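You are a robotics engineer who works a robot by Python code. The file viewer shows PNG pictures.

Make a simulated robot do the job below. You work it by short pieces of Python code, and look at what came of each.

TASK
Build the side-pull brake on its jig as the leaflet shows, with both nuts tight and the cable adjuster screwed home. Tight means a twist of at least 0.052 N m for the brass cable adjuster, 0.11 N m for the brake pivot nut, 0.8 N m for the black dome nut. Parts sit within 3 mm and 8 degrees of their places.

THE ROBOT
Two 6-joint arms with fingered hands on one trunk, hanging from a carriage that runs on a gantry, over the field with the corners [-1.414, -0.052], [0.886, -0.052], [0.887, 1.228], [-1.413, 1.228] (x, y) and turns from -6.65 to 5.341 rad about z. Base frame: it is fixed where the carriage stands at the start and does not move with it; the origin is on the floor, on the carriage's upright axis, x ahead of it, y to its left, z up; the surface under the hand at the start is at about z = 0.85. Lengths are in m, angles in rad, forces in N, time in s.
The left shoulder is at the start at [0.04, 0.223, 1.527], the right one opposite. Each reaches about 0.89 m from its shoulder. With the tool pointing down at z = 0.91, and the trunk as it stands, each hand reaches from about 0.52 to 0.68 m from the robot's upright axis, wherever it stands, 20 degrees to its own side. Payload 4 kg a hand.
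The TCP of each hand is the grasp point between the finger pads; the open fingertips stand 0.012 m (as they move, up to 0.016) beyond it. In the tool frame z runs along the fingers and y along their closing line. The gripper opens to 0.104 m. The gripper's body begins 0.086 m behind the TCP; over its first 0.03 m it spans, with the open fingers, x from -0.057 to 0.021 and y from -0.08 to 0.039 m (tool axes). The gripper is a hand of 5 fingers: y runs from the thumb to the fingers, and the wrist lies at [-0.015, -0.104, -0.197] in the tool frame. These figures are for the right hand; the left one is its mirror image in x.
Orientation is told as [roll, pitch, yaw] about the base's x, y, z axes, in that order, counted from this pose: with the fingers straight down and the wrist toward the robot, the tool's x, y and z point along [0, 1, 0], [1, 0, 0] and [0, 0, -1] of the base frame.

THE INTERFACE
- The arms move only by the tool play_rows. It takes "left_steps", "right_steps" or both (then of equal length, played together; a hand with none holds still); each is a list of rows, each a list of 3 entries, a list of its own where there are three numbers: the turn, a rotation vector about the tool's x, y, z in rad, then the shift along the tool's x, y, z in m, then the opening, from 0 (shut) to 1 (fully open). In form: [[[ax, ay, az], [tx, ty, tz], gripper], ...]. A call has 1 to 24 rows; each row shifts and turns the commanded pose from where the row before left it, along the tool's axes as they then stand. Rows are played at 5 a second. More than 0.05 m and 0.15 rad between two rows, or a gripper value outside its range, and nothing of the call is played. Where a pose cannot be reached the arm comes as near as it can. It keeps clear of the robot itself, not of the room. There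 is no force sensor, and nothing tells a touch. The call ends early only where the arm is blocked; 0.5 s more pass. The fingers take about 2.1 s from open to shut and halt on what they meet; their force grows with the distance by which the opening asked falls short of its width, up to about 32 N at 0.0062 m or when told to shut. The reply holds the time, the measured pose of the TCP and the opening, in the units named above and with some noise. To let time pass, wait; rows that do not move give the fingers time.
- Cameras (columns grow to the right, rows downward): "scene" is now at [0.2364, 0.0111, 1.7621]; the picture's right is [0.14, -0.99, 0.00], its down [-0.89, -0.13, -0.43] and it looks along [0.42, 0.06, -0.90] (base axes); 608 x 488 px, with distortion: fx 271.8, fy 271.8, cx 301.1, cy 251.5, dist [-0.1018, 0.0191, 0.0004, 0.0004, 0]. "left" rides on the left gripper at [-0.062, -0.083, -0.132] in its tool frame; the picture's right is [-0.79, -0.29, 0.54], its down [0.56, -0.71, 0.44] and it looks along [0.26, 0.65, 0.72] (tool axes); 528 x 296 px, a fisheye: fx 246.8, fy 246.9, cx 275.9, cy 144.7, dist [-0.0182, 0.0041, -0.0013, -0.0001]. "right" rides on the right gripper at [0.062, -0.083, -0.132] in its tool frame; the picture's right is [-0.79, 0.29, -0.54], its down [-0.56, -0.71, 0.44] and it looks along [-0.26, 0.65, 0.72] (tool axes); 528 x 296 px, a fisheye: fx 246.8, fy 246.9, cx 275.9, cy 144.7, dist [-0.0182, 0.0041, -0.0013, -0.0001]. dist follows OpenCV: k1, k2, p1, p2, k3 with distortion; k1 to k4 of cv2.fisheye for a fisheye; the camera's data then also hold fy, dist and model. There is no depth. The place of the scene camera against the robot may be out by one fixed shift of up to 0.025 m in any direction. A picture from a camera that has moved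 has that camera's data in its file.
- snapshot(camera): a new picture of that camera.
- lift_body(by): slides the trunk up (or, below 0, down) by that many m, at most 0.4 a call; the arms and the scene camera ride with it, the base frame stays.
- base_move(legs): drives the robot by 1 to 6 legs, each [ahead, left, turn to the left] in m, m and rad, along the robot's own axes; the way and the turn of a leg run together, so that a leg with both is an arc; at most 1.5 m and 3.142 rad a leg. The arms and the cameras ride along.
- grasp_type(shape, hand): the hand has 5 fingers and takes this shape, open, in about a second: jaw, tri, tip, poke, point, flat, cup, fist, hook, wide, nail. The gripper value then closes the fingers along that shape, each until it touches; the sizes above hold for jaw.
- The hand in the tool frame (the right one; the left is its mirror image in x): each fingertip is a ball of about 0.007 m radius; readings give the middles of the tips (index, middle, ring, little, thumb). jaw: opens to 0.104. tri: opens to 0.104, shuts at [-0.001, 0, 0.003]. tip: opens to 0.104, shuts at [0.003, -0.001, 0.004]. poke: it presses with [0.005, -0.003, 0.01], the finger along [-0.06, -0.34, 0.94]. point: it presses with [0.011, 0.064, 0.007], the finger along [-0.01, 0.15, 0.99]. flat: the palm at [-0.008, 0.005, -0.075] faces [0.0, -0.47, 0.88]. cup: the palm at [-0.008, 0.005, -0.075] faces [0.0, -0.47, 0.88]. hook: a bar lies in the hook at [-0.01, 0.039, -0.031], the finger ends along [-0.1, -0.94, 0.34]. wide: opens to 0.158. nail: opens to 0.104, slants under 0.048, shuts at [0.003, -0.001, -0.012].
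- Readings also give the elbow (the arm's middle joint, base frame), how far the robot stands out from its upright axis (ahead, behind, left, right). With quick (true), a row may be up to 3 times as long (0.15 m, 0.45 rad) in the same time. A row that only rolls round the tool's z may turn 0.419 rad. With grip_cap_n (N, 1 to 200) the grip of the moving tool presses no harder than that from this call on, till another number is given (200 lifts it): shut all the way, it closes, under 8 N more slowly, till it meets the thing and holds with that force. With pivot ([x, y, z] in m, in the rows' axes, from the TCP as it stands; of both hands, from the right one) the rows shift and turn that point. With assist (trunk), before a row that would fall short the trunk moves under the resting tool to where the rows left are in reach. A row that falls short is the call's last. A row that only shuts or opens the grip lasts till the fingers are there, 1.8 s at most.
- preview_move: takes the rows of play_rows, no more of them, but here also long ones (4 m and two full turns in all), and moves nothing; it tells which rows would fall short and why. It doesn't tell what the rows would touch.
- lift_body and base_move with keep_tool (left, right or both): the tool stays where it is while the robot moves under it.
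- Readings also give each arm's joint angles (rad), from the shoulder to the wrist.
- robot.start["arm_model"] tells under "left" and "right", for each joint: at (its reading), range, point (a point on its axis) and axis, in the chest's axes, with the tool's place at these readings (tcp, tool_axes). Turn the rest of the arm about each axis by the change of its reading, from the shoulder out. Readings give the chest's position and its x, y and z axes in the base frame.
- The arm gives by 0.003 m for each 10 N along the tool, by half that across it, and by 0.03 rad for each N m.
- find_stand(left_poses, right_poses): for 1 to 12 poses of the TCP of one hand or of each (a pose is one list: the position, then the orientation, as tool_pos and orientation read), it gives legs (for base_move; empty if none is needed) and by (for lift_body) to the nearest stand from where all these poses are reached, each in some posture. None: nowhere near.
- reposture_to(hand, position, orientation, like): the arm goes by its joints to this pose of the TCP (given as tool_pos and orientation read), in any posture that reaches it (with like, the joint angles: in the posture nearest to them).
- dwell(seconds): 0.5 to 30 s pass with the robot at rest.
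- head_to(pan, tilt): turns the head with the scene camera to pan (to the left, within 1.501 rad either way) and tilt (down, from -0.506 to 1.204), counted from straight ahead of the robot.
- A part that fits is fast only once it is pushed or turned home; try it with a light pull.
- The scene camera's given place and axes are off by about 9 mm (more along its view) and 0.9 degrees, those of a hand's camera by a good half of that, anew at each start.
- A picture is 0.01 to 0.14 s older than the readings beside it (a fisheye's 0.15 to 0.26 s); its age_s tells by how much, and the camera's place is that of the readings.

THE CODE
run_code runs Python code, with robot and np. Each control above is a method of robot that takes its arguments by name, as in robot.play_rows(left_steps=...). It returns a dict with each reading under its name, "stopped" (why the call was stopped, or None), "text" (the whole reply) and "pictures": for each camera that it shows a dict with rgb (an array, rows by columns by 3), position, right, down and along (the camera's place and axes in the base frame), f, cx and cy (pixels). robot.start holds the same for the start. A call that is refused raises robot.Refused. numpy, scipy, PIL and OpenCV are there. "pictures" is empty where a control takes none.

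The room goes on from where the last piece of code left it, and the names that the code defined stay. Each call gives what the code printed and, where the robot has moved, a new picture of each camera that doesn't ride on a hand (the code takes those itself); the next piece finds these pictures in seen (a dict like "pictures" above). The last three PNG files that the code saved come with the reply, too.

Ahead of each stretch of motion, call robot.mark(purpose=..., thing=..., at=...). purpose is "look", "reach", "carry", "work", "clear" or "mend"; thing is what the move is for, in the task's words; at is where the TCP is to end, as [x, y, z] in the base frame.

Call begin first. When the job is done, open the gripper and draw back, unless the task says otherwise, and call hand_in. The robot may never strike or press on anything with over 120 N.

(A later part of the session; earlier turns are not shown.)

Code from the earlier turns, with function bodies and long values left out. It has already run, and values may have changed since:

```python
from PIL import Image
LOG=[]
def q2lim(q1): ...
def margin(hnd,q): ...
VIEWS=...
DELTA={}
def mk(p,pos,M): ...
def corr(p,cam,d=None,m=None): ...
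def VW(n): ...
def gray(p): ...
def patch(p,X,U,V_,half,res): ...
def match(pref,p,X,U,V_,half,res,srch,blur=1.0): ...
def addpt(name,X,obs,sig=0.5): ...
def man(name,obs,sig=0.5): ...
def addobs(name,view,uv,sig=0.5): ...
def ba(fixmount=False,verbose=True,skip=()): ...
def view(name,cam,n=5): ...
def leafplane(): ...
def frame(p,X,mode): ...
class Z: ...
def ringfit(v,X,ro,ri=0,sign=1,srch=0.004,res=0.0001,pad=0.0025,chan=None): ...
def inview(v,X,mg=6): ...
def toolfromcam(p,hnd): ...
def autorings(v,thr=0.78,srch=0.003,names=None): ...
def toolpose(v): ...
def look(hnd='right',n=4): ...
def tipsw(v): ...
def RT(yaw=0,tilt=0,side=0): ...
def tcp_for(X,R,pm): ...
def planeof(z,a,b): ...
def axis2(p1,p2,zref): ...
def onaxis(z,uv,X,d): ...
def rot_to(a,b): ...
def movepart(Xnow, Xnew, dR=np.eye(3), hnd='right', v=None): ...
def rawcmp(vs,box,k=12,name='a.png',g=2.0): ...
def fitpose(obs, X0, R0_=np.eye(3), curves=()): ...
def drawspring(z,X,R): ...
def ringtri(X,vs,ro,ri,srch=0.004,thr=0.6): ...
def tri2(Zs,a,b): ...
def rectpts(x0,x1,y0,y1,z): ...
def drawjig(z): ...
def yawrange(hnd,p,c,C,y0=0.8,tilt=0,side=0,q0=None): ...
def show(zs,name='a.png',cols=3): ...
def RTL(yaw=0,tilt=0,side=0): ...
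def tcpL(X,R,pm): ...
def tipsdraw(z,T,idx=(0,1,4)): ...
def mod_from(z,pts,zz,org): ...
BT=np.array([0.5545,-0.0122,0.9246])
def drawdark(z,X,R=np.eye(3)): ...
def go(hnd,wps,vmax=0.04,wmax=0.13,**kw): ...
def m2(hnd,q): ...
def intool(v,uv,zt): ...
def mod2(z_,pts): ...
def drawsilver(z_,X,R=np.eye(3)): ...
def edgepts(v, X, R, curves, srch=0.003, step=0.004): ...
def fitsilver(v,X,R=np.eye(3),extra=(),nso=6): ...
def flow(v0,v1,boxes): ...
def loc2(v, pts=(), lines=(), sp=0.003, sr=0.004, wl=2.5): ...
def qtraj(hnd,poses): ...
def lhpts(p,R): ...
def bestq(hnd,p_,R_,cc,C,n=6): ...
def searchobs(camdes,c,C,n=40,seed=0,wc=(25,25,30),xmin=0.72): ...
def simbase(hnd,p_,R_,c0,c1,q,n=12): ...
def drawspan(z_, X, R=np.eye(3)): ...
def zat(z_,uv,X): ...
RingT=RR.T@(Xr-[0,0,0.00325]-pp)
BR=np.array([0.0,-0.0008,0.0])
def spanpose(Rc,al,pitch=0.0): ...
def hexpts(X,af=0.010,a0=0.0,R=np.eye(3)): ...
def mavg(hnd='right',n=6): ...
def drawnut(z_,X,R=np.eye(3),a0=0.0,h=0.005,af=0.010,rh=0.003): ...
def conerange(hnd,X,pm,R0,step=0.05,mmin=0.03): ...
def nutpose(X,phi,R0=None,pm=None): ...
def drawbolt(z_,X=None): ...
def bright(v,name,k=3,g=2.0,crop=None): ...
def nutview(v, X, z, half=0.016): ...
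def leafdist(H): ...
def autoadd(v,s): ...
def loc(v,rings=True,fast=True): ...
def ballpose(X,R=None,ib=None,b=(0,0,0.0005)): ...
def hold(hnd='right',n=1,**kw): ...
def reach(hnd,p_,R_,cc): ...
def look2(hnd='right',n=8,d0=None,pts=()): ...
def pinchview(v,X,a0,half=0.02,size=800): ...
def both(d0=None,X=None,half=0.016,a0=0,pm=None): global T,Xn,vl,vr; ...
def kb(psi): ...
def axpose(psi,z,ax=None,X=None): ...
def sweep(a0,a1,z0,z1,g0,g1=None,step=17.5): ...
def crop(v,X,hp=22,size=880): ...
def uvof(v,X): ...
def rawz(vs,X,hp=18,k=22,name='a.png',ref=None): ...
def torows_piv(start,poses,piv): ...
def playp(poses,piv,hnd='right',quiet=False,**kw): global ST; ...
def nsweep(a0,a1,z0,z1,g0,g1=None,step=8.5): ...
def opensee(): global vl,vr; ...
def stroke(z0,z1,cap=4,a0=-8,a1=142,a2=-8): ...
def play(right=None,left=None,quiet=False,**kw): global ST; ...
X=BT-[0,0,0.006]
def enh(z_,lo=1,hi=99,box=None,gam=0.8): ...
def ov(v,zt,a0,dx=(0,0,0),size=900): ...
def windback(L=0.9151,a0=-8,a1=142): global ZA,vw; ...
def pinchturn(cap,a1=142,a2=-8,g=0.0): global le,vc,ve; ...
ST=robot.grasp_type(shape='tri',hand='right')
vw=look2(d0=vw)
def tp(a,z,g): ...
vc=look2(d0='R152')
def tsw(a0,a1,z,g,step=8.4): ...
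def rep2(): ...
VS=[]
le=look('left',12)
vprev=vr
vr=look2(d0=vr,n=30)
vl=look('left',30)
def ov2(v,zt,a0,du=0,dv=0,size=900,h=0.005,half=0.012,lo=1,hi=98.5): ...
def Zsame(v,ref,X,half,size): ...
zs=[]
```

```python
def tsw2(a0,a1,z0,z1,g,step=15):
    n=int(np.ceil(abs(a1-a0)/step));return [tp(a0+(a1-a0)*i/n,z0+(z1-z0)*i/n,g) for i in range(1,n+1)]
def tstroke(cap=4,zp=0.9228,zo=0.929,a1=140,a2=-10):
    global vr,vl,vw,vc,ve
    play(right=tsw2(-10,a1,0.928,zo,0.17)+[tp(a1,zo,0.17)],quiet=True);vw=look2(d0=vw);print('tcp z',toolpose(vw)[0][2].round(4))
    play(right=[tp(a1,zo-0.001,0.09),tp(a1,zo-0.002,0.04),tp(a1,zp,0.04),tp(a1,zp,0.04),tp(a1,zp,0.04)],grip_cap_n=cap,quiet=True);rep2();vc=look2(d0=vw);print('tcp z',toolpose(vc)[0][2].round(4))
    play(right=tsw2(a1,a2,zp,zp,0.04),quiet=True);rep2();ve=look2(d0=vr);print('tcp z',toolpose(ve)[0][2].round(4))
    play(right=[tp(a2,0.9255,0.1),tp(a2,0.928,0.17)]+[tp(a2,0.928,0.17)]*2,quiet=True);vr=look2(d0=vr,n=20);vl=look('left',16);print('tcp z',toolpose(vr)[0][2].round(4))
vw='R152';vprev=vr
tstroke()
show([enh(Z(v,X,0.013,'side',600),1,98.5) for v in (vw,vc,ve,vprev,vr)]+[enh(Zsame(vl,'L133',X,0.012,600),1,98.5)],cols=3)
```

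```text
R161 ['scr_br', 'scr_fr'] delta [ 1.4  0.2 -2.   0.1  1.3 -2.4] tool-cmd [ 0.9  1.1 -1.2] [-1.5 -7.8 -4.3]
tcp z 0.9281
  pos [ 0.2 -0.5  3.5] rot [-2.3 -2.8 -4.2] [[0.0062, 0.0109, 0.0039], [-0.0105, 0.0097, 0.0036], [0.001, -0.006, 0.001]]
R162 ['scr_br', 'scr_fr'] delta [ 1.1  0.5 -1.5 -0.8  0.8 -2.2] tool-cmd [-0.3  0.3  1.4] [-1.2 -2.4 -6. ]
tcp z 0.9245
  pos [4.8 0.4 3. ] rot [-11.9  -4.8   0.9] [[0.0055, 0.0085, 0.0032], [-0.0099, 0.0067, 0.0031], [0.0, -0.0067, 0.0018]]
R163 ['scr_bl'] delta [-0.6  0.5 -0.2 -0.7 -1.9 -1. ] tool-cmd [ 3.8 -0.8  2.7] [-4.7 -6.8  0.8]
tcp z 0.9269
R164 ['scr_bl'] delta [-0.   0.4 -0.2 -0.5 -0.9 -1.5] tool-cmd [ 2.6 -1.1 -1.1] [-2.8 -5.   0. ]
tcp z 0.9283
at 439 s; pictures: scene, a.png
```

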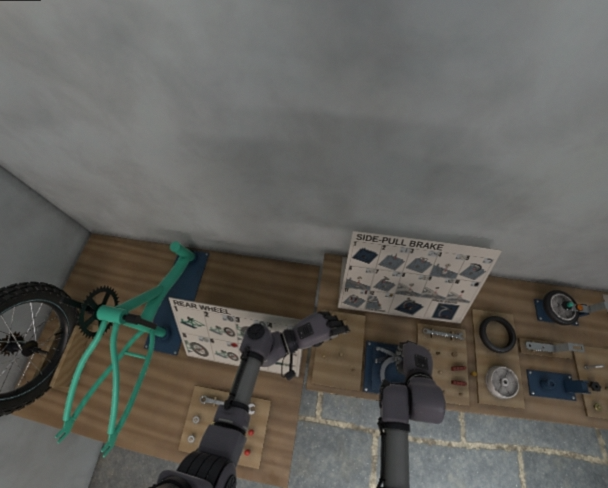

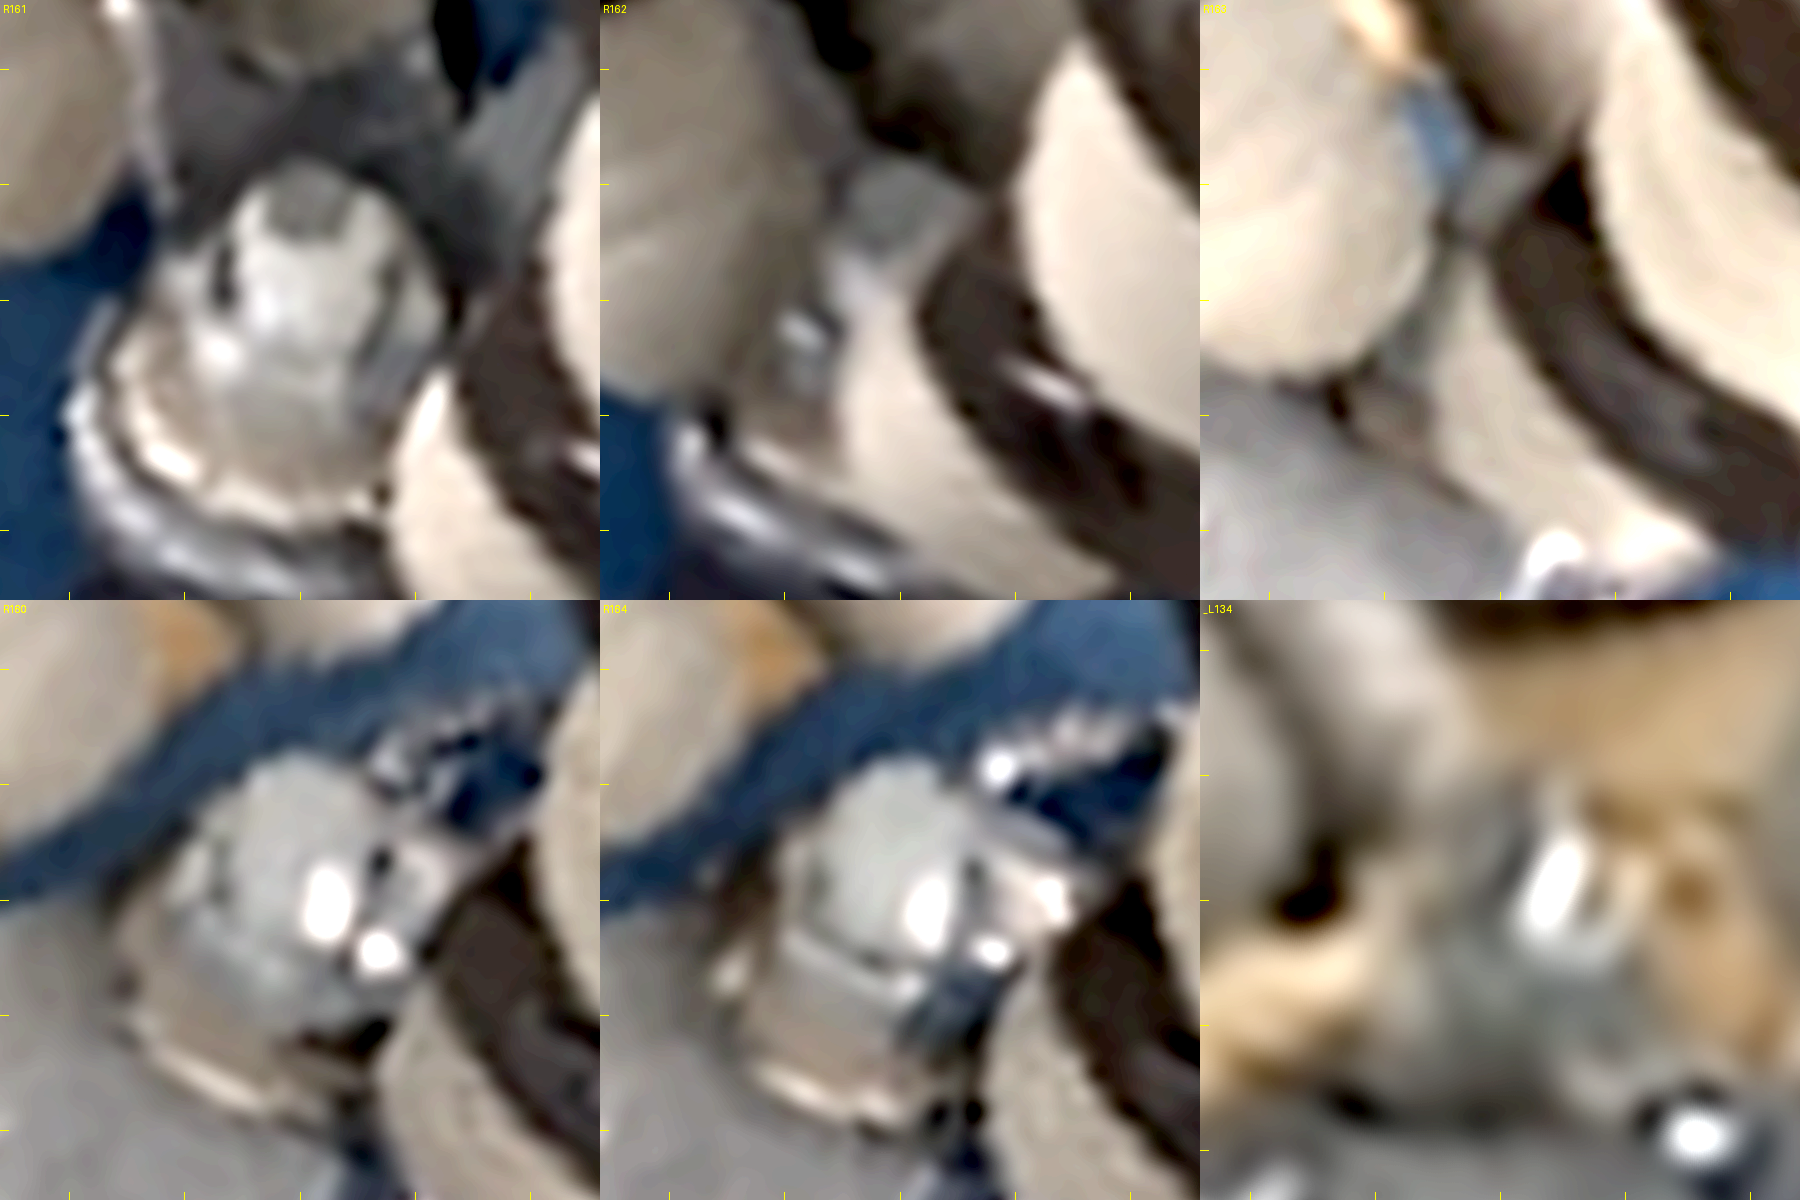

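```python
vprev=vr;wprev=vw
tstroke(zp=0.9222)
show([enh(Z(v,X,0.013,'side',600),1,98.5) for v in (wprev,vw,ve,vprev,vr)]+[enh(Zsame(vl,'L133',X,0.012,600),1,98.5)],cols=3)
```

```text
R165 ['scr_br', 'scr_fr'] delta [ 1.5  0.1 -1.5  0.1  1.1 -1.4] tool-cmd [ 1.4  1.5 -1.9] [-2.2 -4.4 -5.4]
tcp z 0.9275
  pos [ 0.2 -0.6  4. ] rot [-2.7 -2.  -2.8] [[0.0055, 0.0086, 0.0032], [-0.0108, 0.0065, 0.0031], [0.0006, -0.0053, 0.0018]]
R166 ['scr_br', 'scr_fr'] delta [ 1.3  0.5 -1.2 -0.8  1.  -1.5] tool-cmd [-0.4  0.5  2.8] [-2.1  0.3 -3.3]
tcp z 0.9254
  pos [5.9 0.2 4.2] rot [-7.6 -6.7  2.9] [[0.0054, 0.0079, 0.0038], [-0.0108, 0.0065, 0.0031], [0.0003, -0.0073, 0.0024]]
R167 ['scr_bl'] delta [-0.3  1.  -0.5 -1.8 -1.4 -1.3] tool-cmd [ 3.7 -1.1  3.3] [-7.6 -4.1  2.7]
tcp z 0.9269
R168 ['scr_bl'] delta [ 0.2  0.7 -0.3 -1.  -0.6 -1.7] tool-cmd [ 3.7 -1.4 -1.9] [-5.3 -3.8  3.3]
tcp z 0.9274
at 451 s; pictures: scene, a.png
```

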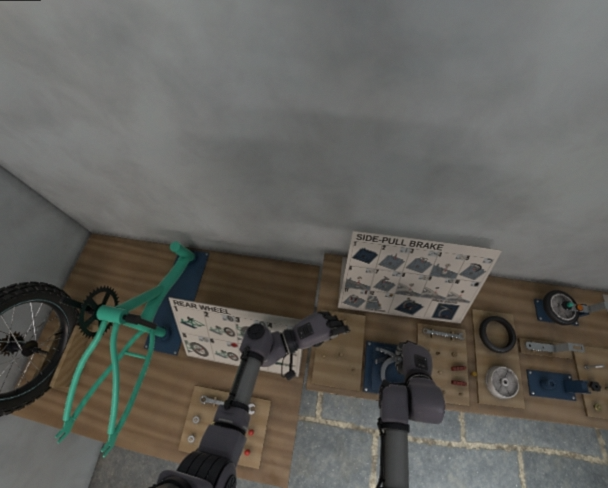

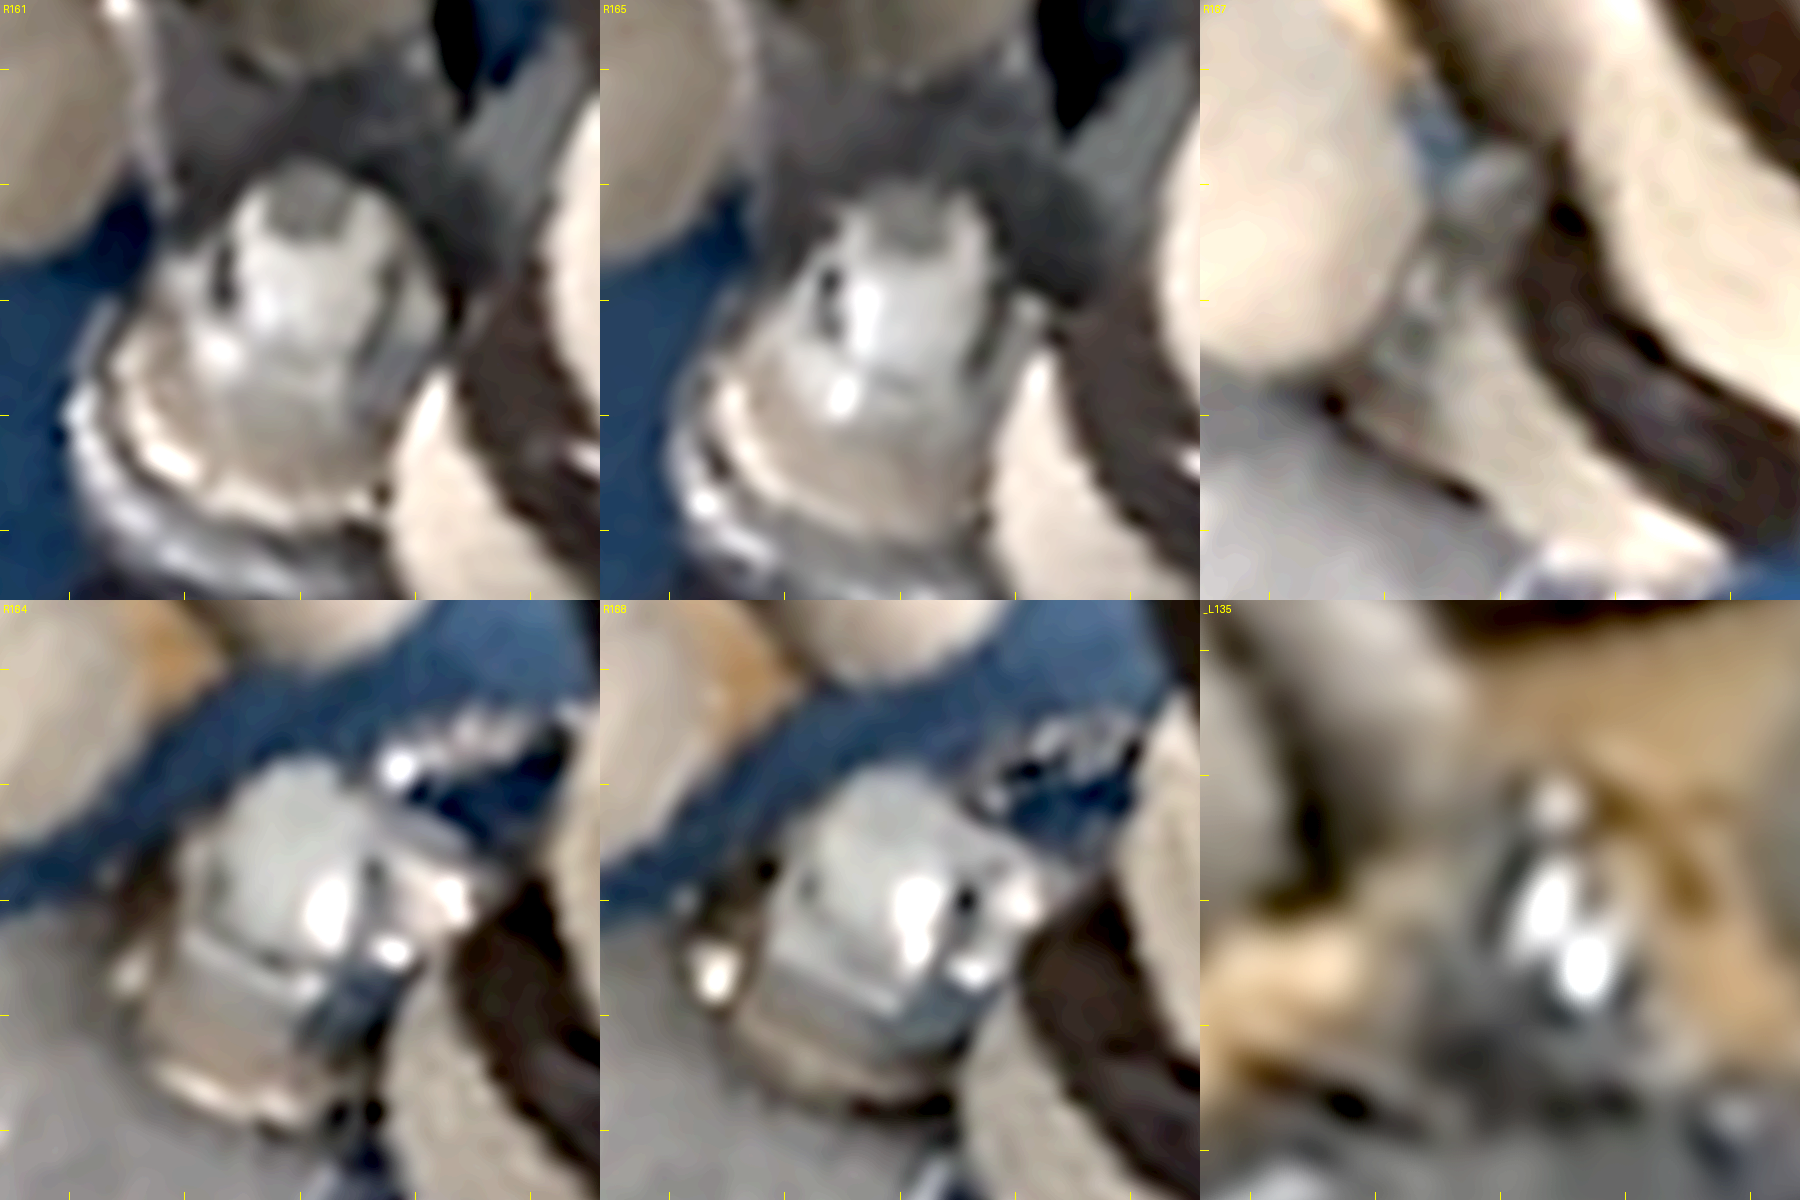

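```python
vprev=vr;wprev=vw
tstroke(zp=0.9222,a1=110,a2=20,cap=5)
def top(v,zt=0.9183,size=600):
    return enh(Z(v,np.r_[BT[:2],zt],0.011,'top',size),1,98.5)
show([top(v) for v in ('R160','R164','R165','R168',vw,vr)],cols=3)
show([enh(Z(v,X,0.013,'side',600),1,98.5) for v in (vw,vr)]+[enh(Zsame(vl,'L133',X,0.012,600),1,98.5)],cols=3,name='b.png')
```

```text
R169 ['scr_fr'] delta [ 1.8 -0.  -1.5  0.2  1.7 -1.2] tool-cmd [ 2.4  2.1 -0.9] [-5.9 -7.1  1.9]
tcp z 0.9286
  pos [0.1 0.1 5. ] rot [-6.1 -4.9  3.6] [[0.0055, 0.0079, 0.0033], [-0.01, 0.007, 0.0028], [0.0001, -0.0058, 0.0026]]
R170 ['scr_fr'] delta [ 1.8 -0.  -1.5  0.3  1.7 -1.1] tool-cmd [0.2 1.4 3.7] [-6.1 -4.8  2.5]
tcp z 0.9264
  pos [ 4.7 -0.2  4.7] rot [-9.9  0.1  1.5] [[0.0054, 0.0108, 0.0045], [-0.0101, 0.009, 0.0046], [-0.0006, -0.0088, 0.0024]]
R171 ['scr_bl', 'scr_fl'] delta [ 0.6  0.7 -0.4 -0.9 -0.1 -2.2] tool-cmd [ 3.6 -0.2  2.5] [-9.3  0.8  1.1]
tcp z 0.9258
R172 ['scr_bl', 'scr_fl'] delta [ 0.2  0.3 -0.4 -0.1 -0.8 -1.8] tool-cmd [ 3.6 -1.4 -1.8] [-8.2  1.4  0.8]
tcp z 0.9273
at 459 s; pictures: scene, a.png, b.png
```

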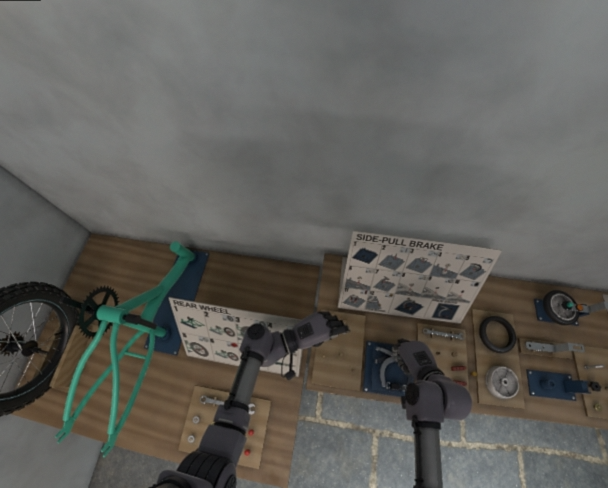

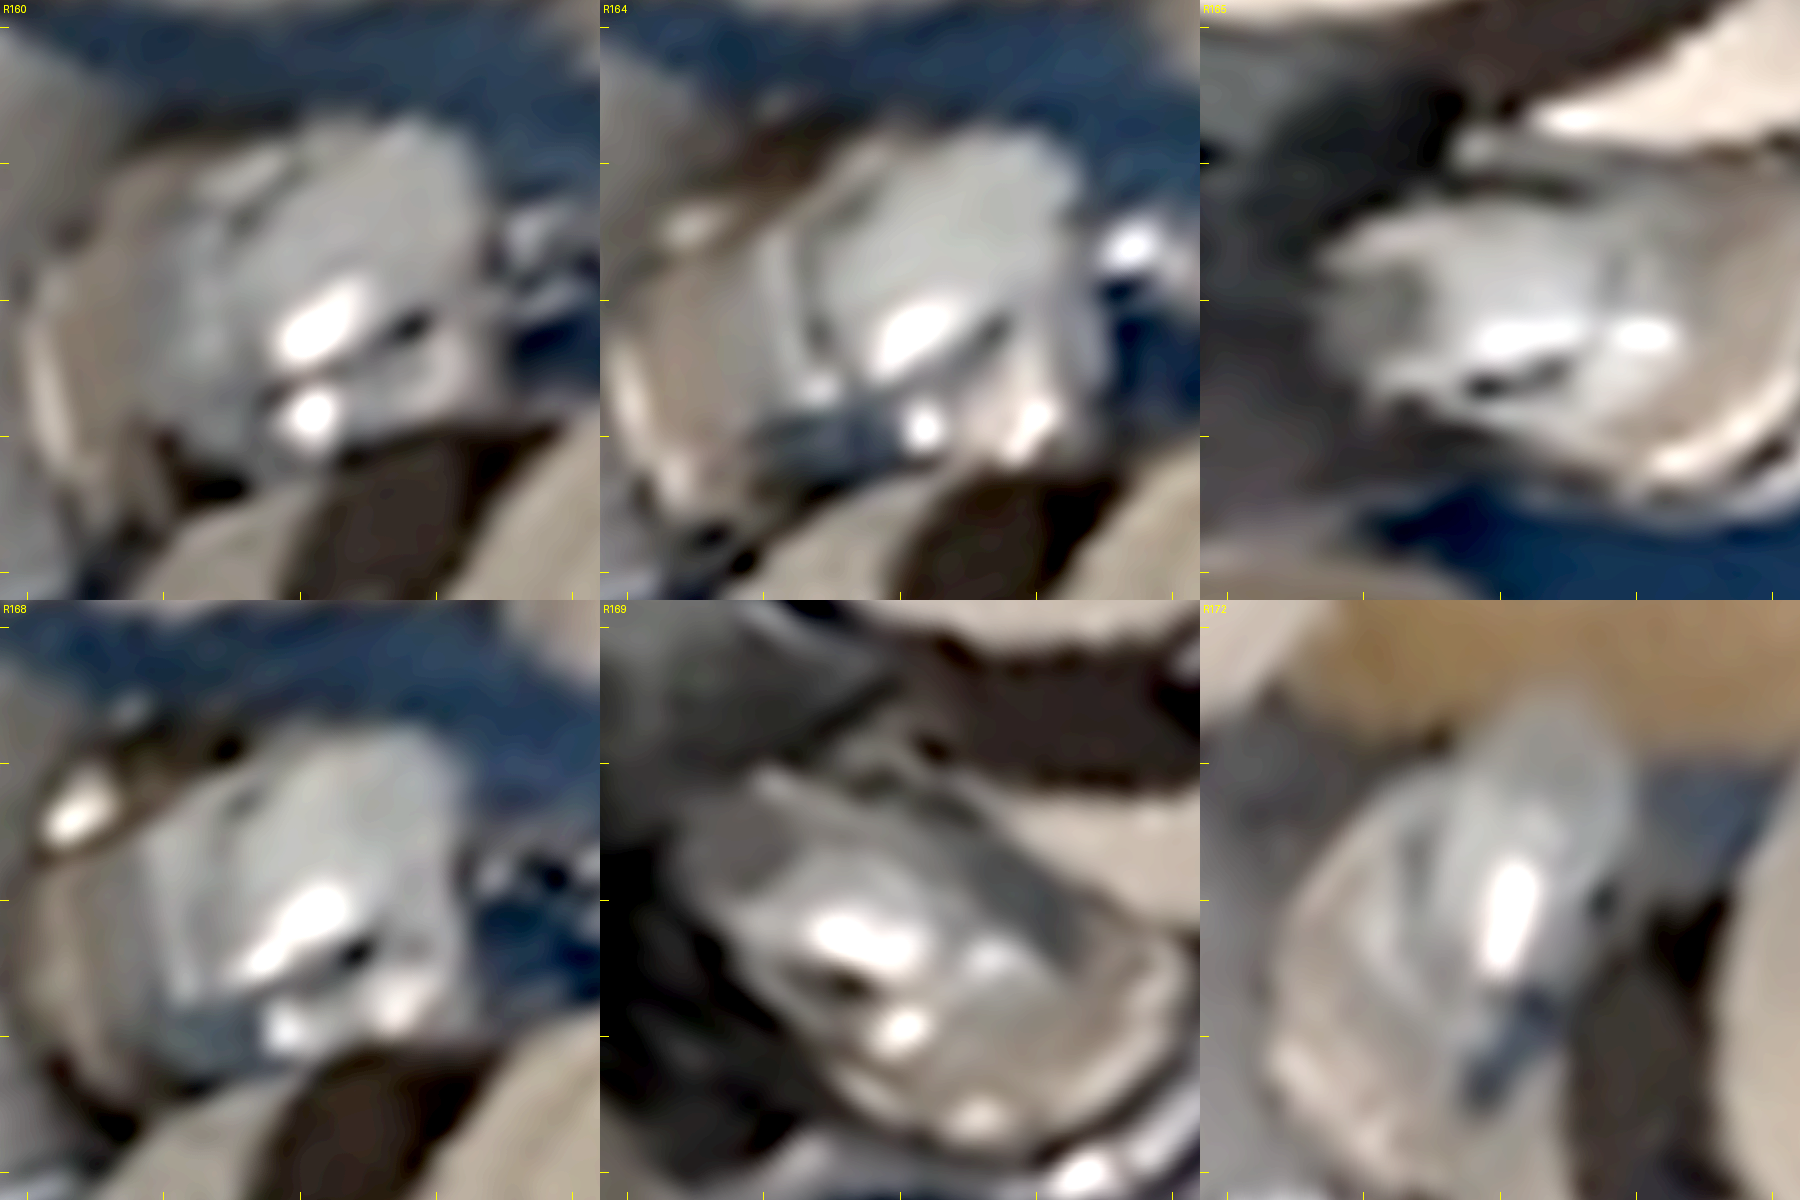

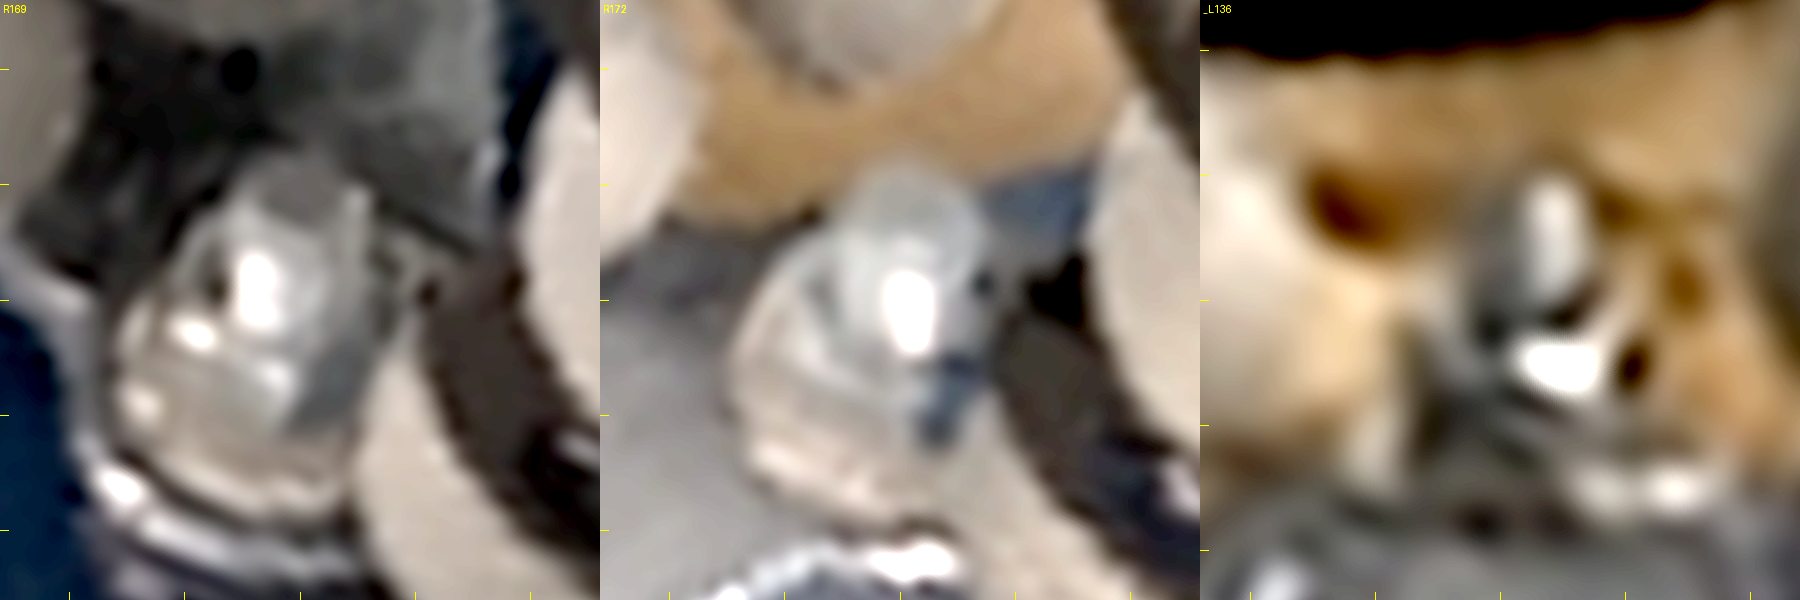

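```python
def tstroke(a0,a1=140,a2=-10,cap=5,zp=0.9222,zo=0.929):
    global vr,vl,vw,vc,ve
    play(right=tsw2(a0,a1,0.928,zo,0.17)+[tp(a1,zo,0.17)],quiet=True);vw=look2(d0=vw,n=16)
    play(right=[tp(a1,zo-0.001,0.09),tp(a1,zo-0.002,0.04),tp(a1,zp,0.04),tp(a1,zp,0.04)],grip_cap_n=cap,quiet=True);rep2()
    play(right=tsw2(a1,a2,zp,zp,0.04),quiet=True);rep2();ve=look2(d0=vr);print('tcp z',toolpose(ve)[0][2].round(4))
    play(right=[tp(a2,0.9255,0.1),tp(a2,0.928,0.17)]+[tp(a2,0.928,0.17)]*2,quiet=True);vr=look2(d0=vr,n=20);vl=look('left',16);print('tcp z',toolpose(vr)[0][2].round(4))
vprev=vr;lprev=vl
tstroke(20)
show([top(v) for v in (vprev,vw,vr)]+[enh(Z(vr,X,0.013,'side',600),1,98.5)]+[enh(Zsame(v,'L133',X,0.012,600),1,98.5) for v in (lprev,vl)],cols=3)
```

```text
R173 ['scr_br', 'scr_fr'] delta [ 1.5 -0.3 -3.5  1.1  1.1 -2.6] tool-cmd [ 3.   1.3 -2.1] [ 0.3 -5.5 -3.8]
  pos [-0.  -1.3  2.8] rot [-0.1 -3.2 -1.8] [[0.0058, 0.0123, 0.0041], [-0.0105, 0.0079, 0.0027], [-0.0002, -0.0093, 0.0027]]
  pos [4.4 0.5 4.1] rot [-5.  -2.4 -2. ] [[0.0063, 0.0088, 0.0032], [-0.0102, 0.0063, 0.0032], [-0.0002, -0.0058, 0.0005]]
R174 ['scr_bl'] delta [ 0.2  0.5 -0.6 -0.7 -0.9 -1.8] tool-cmd [ 3.7 -0.4  2.4] [-4.8 -1.4 -2.6]
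tcp z 0.926
R175 ['scr_bl'] delta [ 0.2  0.6 -0.6 -0.9 -0.8 -1.8] tool-cmd [ 3.6 -1.3 -2.1] [-2.  -0.  -2.6]
tcp z 0.9273
at 470 s; pictures: scene, a.png
```

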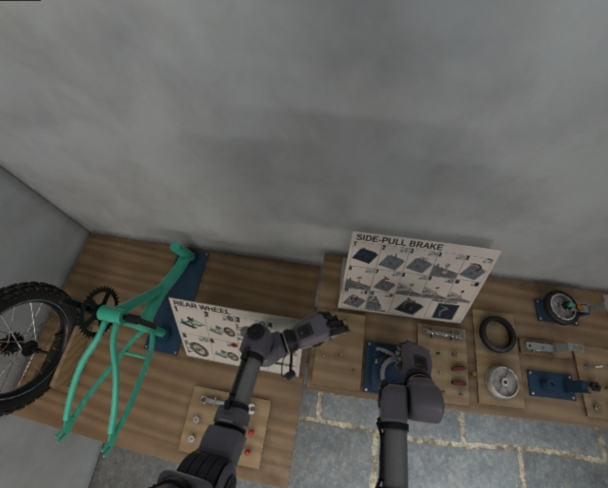

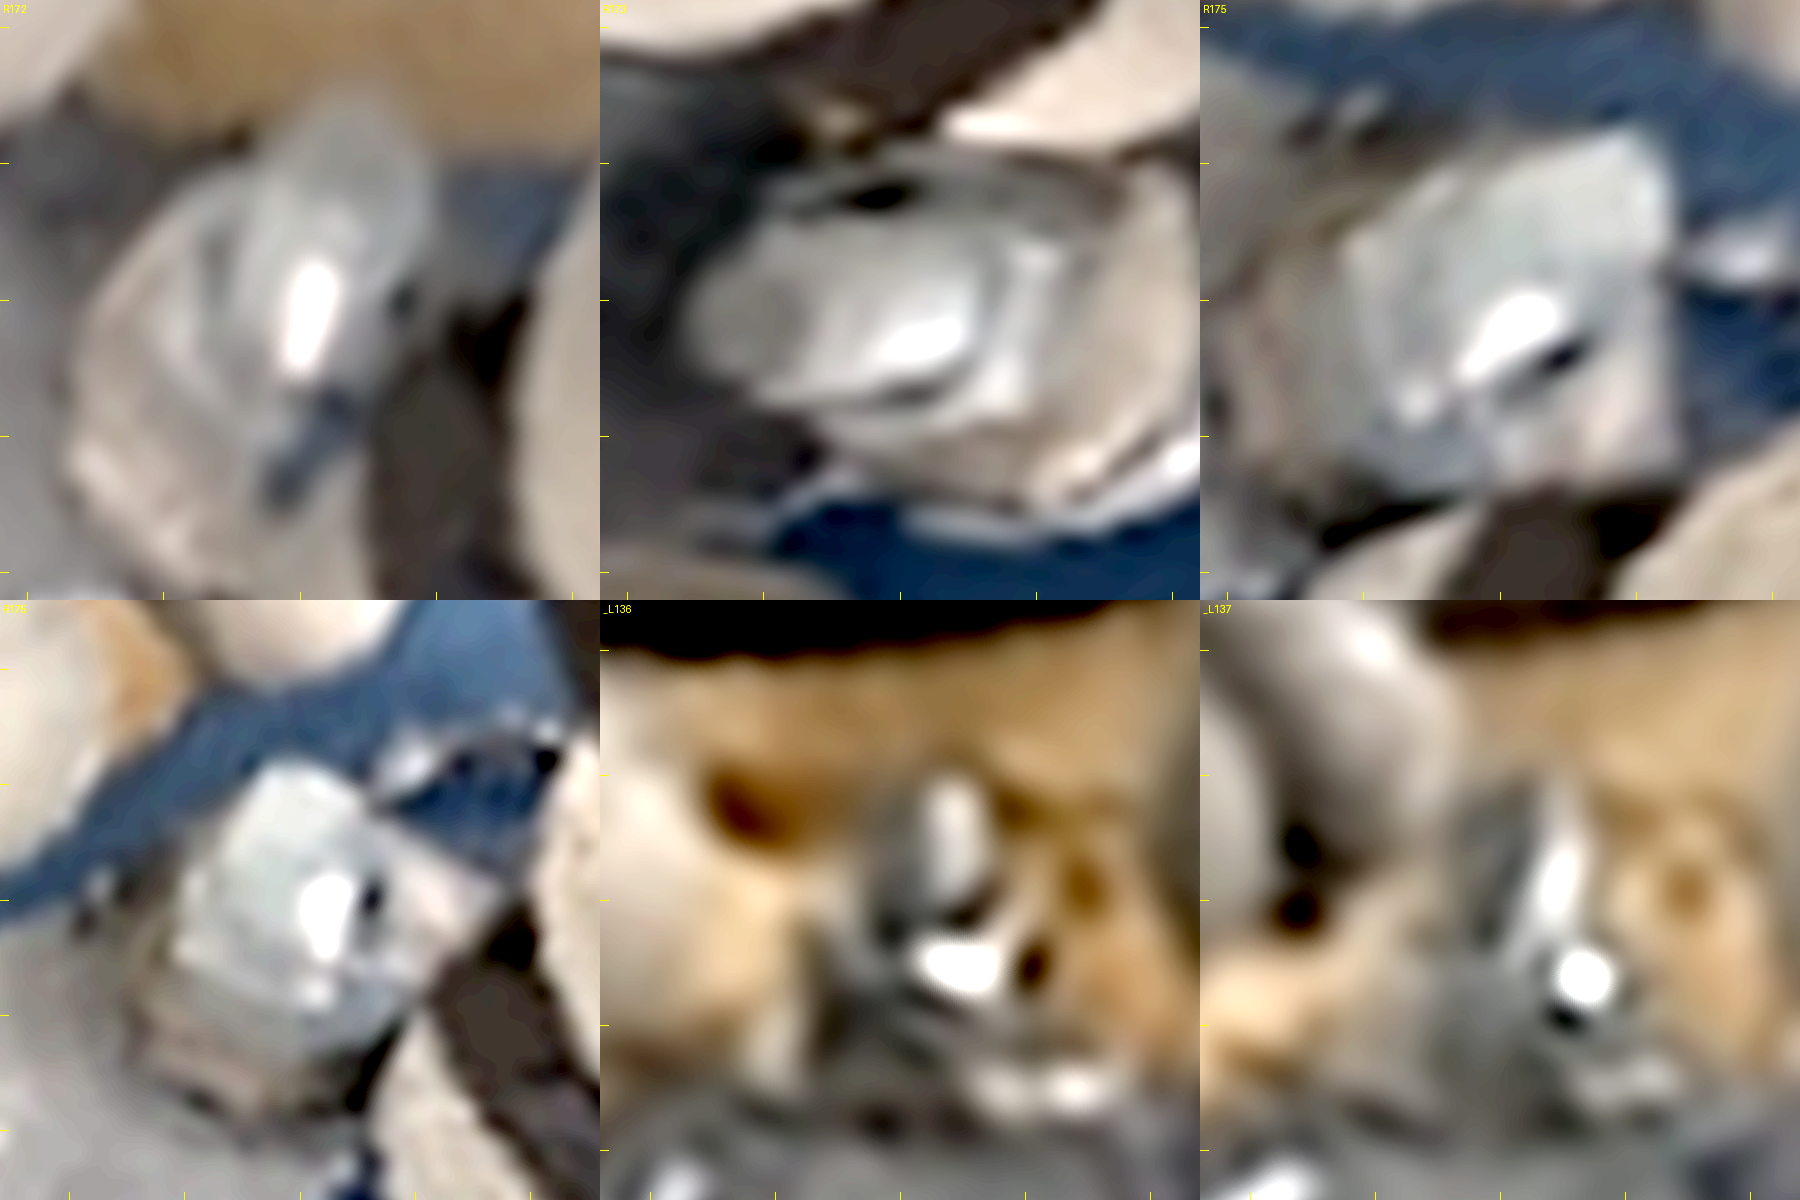

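```python
vprev=vr;lprev=vl
tstroke(-10,140,20,cap=6,zp=0.9218)
show([top(v) for v in (vprev,vw,vr)]+[enh(Z(vr,X,0.013,'side',600),1,98.5)]+[enh(Zsame(v,'L133',X,0.012,600),1,98.5) for v in (lprev,vl)],cols=3)
```

```text
R176 ['scr_br', 'scr_fr'] delta [ 1.9 -0.2 -4.3  0.9  1.8 -3. ] tool-cmd [ 3.4  1.  -2.8] [-2.6 -7.6 -8.5]
  pos [-1.2 -1.6  5.1] rot [-0.3 -1.5 -3.2] [[0.006, 0.0091, 0.004], [-0.0097, 0.0096, 0.0031], [-0.0002, -0.0058, 0.0012]]
  pos [ 3.7 -0.5  3.9] rot [-12.4  -4.    3.2] [[0.0057, 0.0073, 0.0016], [-0.0101, 0.009, 0.0022], [-0.0002, -0.0065, 0.0003]]
R177 ['scr_bl', 'scr_fl'] delta [ 0.6  0.1 -0.6  0.3  0.1 -1.5] tool-cmd [ 3.8 -0.5  2.5] [-12.7  -3.1   2.6]
tcp z 0.9254
R178 ['scr_bl', 'scr_fl'] delta [-0.1  0.  -0.6  0.2 -0.8 -0.7] tool-cmd [ 3.9 -1.2 -2.7] [-10.   -2.4   3.2]
tcp z 0.9264
at 481 s; pictures: scene, a.png
```

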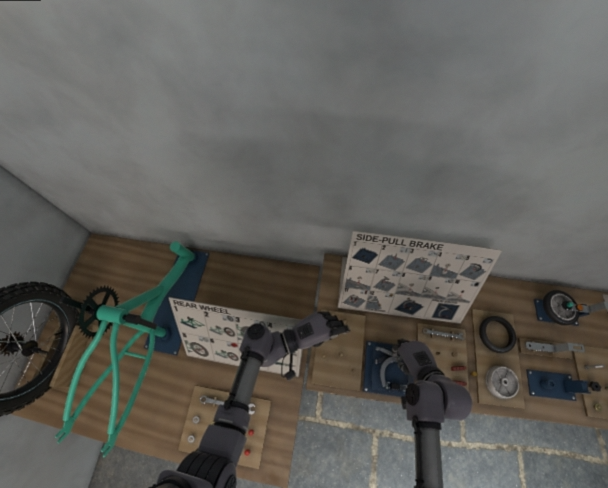

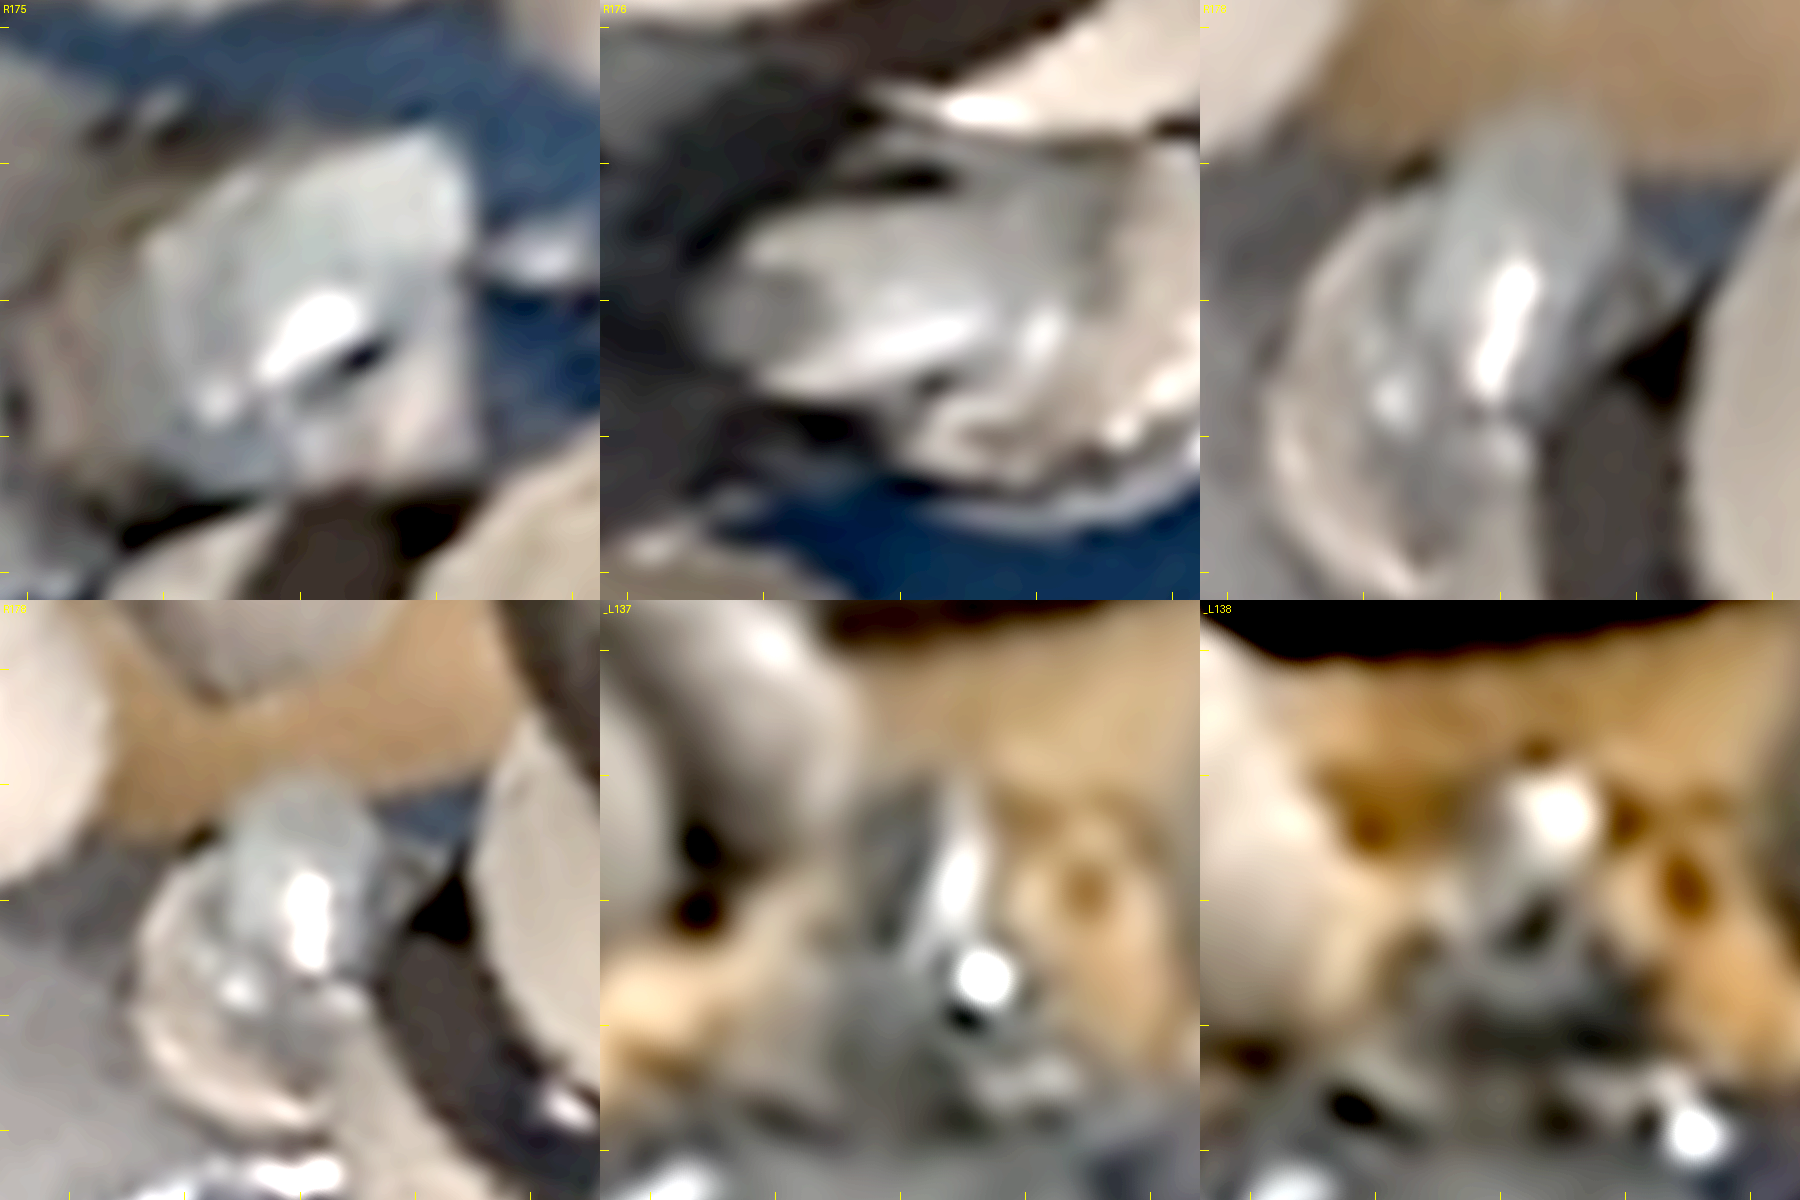

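```python
import re
ks=[(v,np.round(VIEWS[v][1]['cmd'][0],3).tolist()) for v in VIEWS if re.fullmatch(r'R\d+',v) and 'cmd' in VIEWS[v][1] and 55<=int(v[1:])<=100]
print(ks)
for k,p,R,s in LOG:
    if k=='right' and 180<s['time_s']<228:print(s['time_s'],np.round(p,4),s['right_shape'],s['right_width'],np.round(s['right_orientation'],2))
print(BR)
```

```text
[('R55', [0.352, -0.169, 0.957]), ('R56', [0.352, -0.169, 0.957]), ('R57', [0.352, -0.169, 0.957]), ('R58', [0.352, -0.169, 0.957]), ('R59', [0.352, -0.169, 0.957]), ('R60', [0.352, -0.169, 0.957]), ('R61', [0.352, -0.169, 0.957]), ('R62', [0.352, -0.169, 0.957]), ('R63', [0.352, -0.169, 0.957]), ('R64', [0.352, -0.169, 0.957]), ('R65', [0.352, -0.169, 0.957]), ('R66', [0.352, -0.169, 0.957]), ('R67', [0.352, -0.169, 0.957]), ('R68', [0.352, -0.169, 0.957]), ('R69', [0.352, -0.169, 0.957]), ('R70', [0.352, -0.169, 0.957]), ('R71', [0.352, -0.169, 0.957]), ('R72', [0.352, -0.169, 0.957]), ('R73', [0.352, -0.169, 0.957]), ('R74', [0.288, -0.113, 0.954]), ('R75', [0.39, -0.114, 0.895]), ('R76', [0.39, -0.112, 0.873]), ('R77', [0.39, -0.113, 0.871]), ('R78', [0.39, -0.109, 0.901]), ('R79', [0.39, -0.112, 0.87]), ('R80', [0.39, -0.112, 0.87]), ('R81', [0.395, -0.114, 0.874]), ('R82', [0.395, -0.112, 0.892]), ('R83', [0.515, -0.104, 0.873]), ('R84', [0.547, -0.09, 0.865]), ('R85', [0.389, -0.113, 0.881]), ('R86', [0.389, -0.113, 0.874]), ('R87', [0.389, -0.113, 0.873]), ('R88', [0.588, -0.092, 0.915]), ('R89', [0.593, -0.062, 0.859]), ('R90', [0.593, -0.06, 0.848]), ('R91', [0.593, -0.059, 0.846]), ('R92', [0.593, -0.071, 0.896]), ('R93', [0.561, -0.013, 0.925]), ('R94', [0.561, -0.015, 0.922]), ('R95', [0.561, -0.015, 0.922]), ('R96', [0.505, -0.105, 0.905]), ('R97', [0.539, -0.124, 0.849]), ('R98', [0.539, -0.126, 0.843]),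 ('R99', [0.539, -0.126, 0.843]), ('R100', [0.539, -0.114, 0.863])]
182.8 [ 0.285 -0.115  0.955] nail 0.0095 [-0.   -0.01 -0.73]
196.2 [ 0.3904 -0.1137  0.8947] tri 0.0215 [ 0.   -0.05 -1.56]
197.4 [ 0.3897 -0.1124  0.873 ] tri 0.0215 [ 0.   -0.05 -1.56]
199.2 [ 0.3897 -0.1128  0.8714] tri 0.0056 [-0.   -0.03 -1.56]
200.5 [ 0.3897 -0.1088  0.9014] tri 0.0039 [-0.   -0.03 -1.56]
202.4 [ 0.3897 -0.1118  0.8705] tri 0.0016 [ 0.   -0.02 -1.76]
203.8 [ 0.3897 -0.1118  0.8705] tri 0.0229 [-0.   -0.03 -1.62]
204.9 [ 0.3952 -0.1137  0.8738] tri 0.019 [ 0.   -0.04 -1.7 ]
206.4 [ 0.3952 -0.1137  0.8738] tri 0.0078 [ 0.   -0.04 -1.7 ]
207.8 [ 0.3952 -0.1117  0.8918] tri 0.0084 [ 0.   -0.04 -1.7 ]
211.0 [ 0.5153 -0.1035  0.8726] tri 0.0063 [-0.06 -0.05 -0.84]
214.2 [ 0.5469 -0.0896  0.8648] tri 0.0063 [-0.06 -0.05 -0.67]
214.8 [ 0.5475 -0.0911  0.8648] tri 0.0076 [-0.06 -0.05 -0.67]
218.5 [ 0.3895 -0.1132  0.8812] tri 0.007 [-0.   -0.05 -1.58]
219.2 [ 0.3895 -0.1132  0.8738] tri 0.0071 [-0.01 -0.05 -1.58]
219.6 [ 0.3895 -0.1132  0.8727] tri 0.0077 [-0.01 -0.05 -1.58]
221.3 [ 0.3895 -0.1132  0.8727] tri 0.0213 [-0.01 -0.05 -1.58]
224.9 [ 0.575 -0.1    0.935] tri 0.0213 [ 0.2   0.02 -0.1 ]
227.1 [ 0.588 -0.092  0.915] nail 0.045 [ 0.2   0.02 -0.1 ]
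227.9 [ 0.588 -0.092  0.915] nail 0.026 [ 0.2   0.02 -0.1 ]
[ 0.     -0.0008  0.    ]
at 481 s; pictures: none, as the robot has not moved
```

```python
im=Image.new('RGB',(1584,1776))
for i,v in enumerate(['R82','R87']):
    a=np.clip(VIEWS[v][1]['rgb'].astype(float)*1.5,0,255).astype(np.uint8);im.paste(Image.fromarray(a).resize((1584,888),Image.BICUBIC),(0,i*888))
im.save('a.png')
zs=[]
for v in ('R75','R82','R85','R87'):
    pp,RR=toolpose(v);Xr=pp+RR@RingT if v!='R75' else np.array([0.454,-0.1155,0.869])
    zs.append(enh(Z(v,Xr,0.018,'side',600),1,99))
zs+= [enh(Z('R75',np.array([0.454,-0.1155,0.8722]),0.014,'top',600),1,99),enh(Z('R87',np.array([0.454,-0.1155,0.8722]),0.014,'top',600),1,99)]
show(zs,name='b.png',cols=3)
```

```text
at 481 s; pictures: a.png, b.png
```

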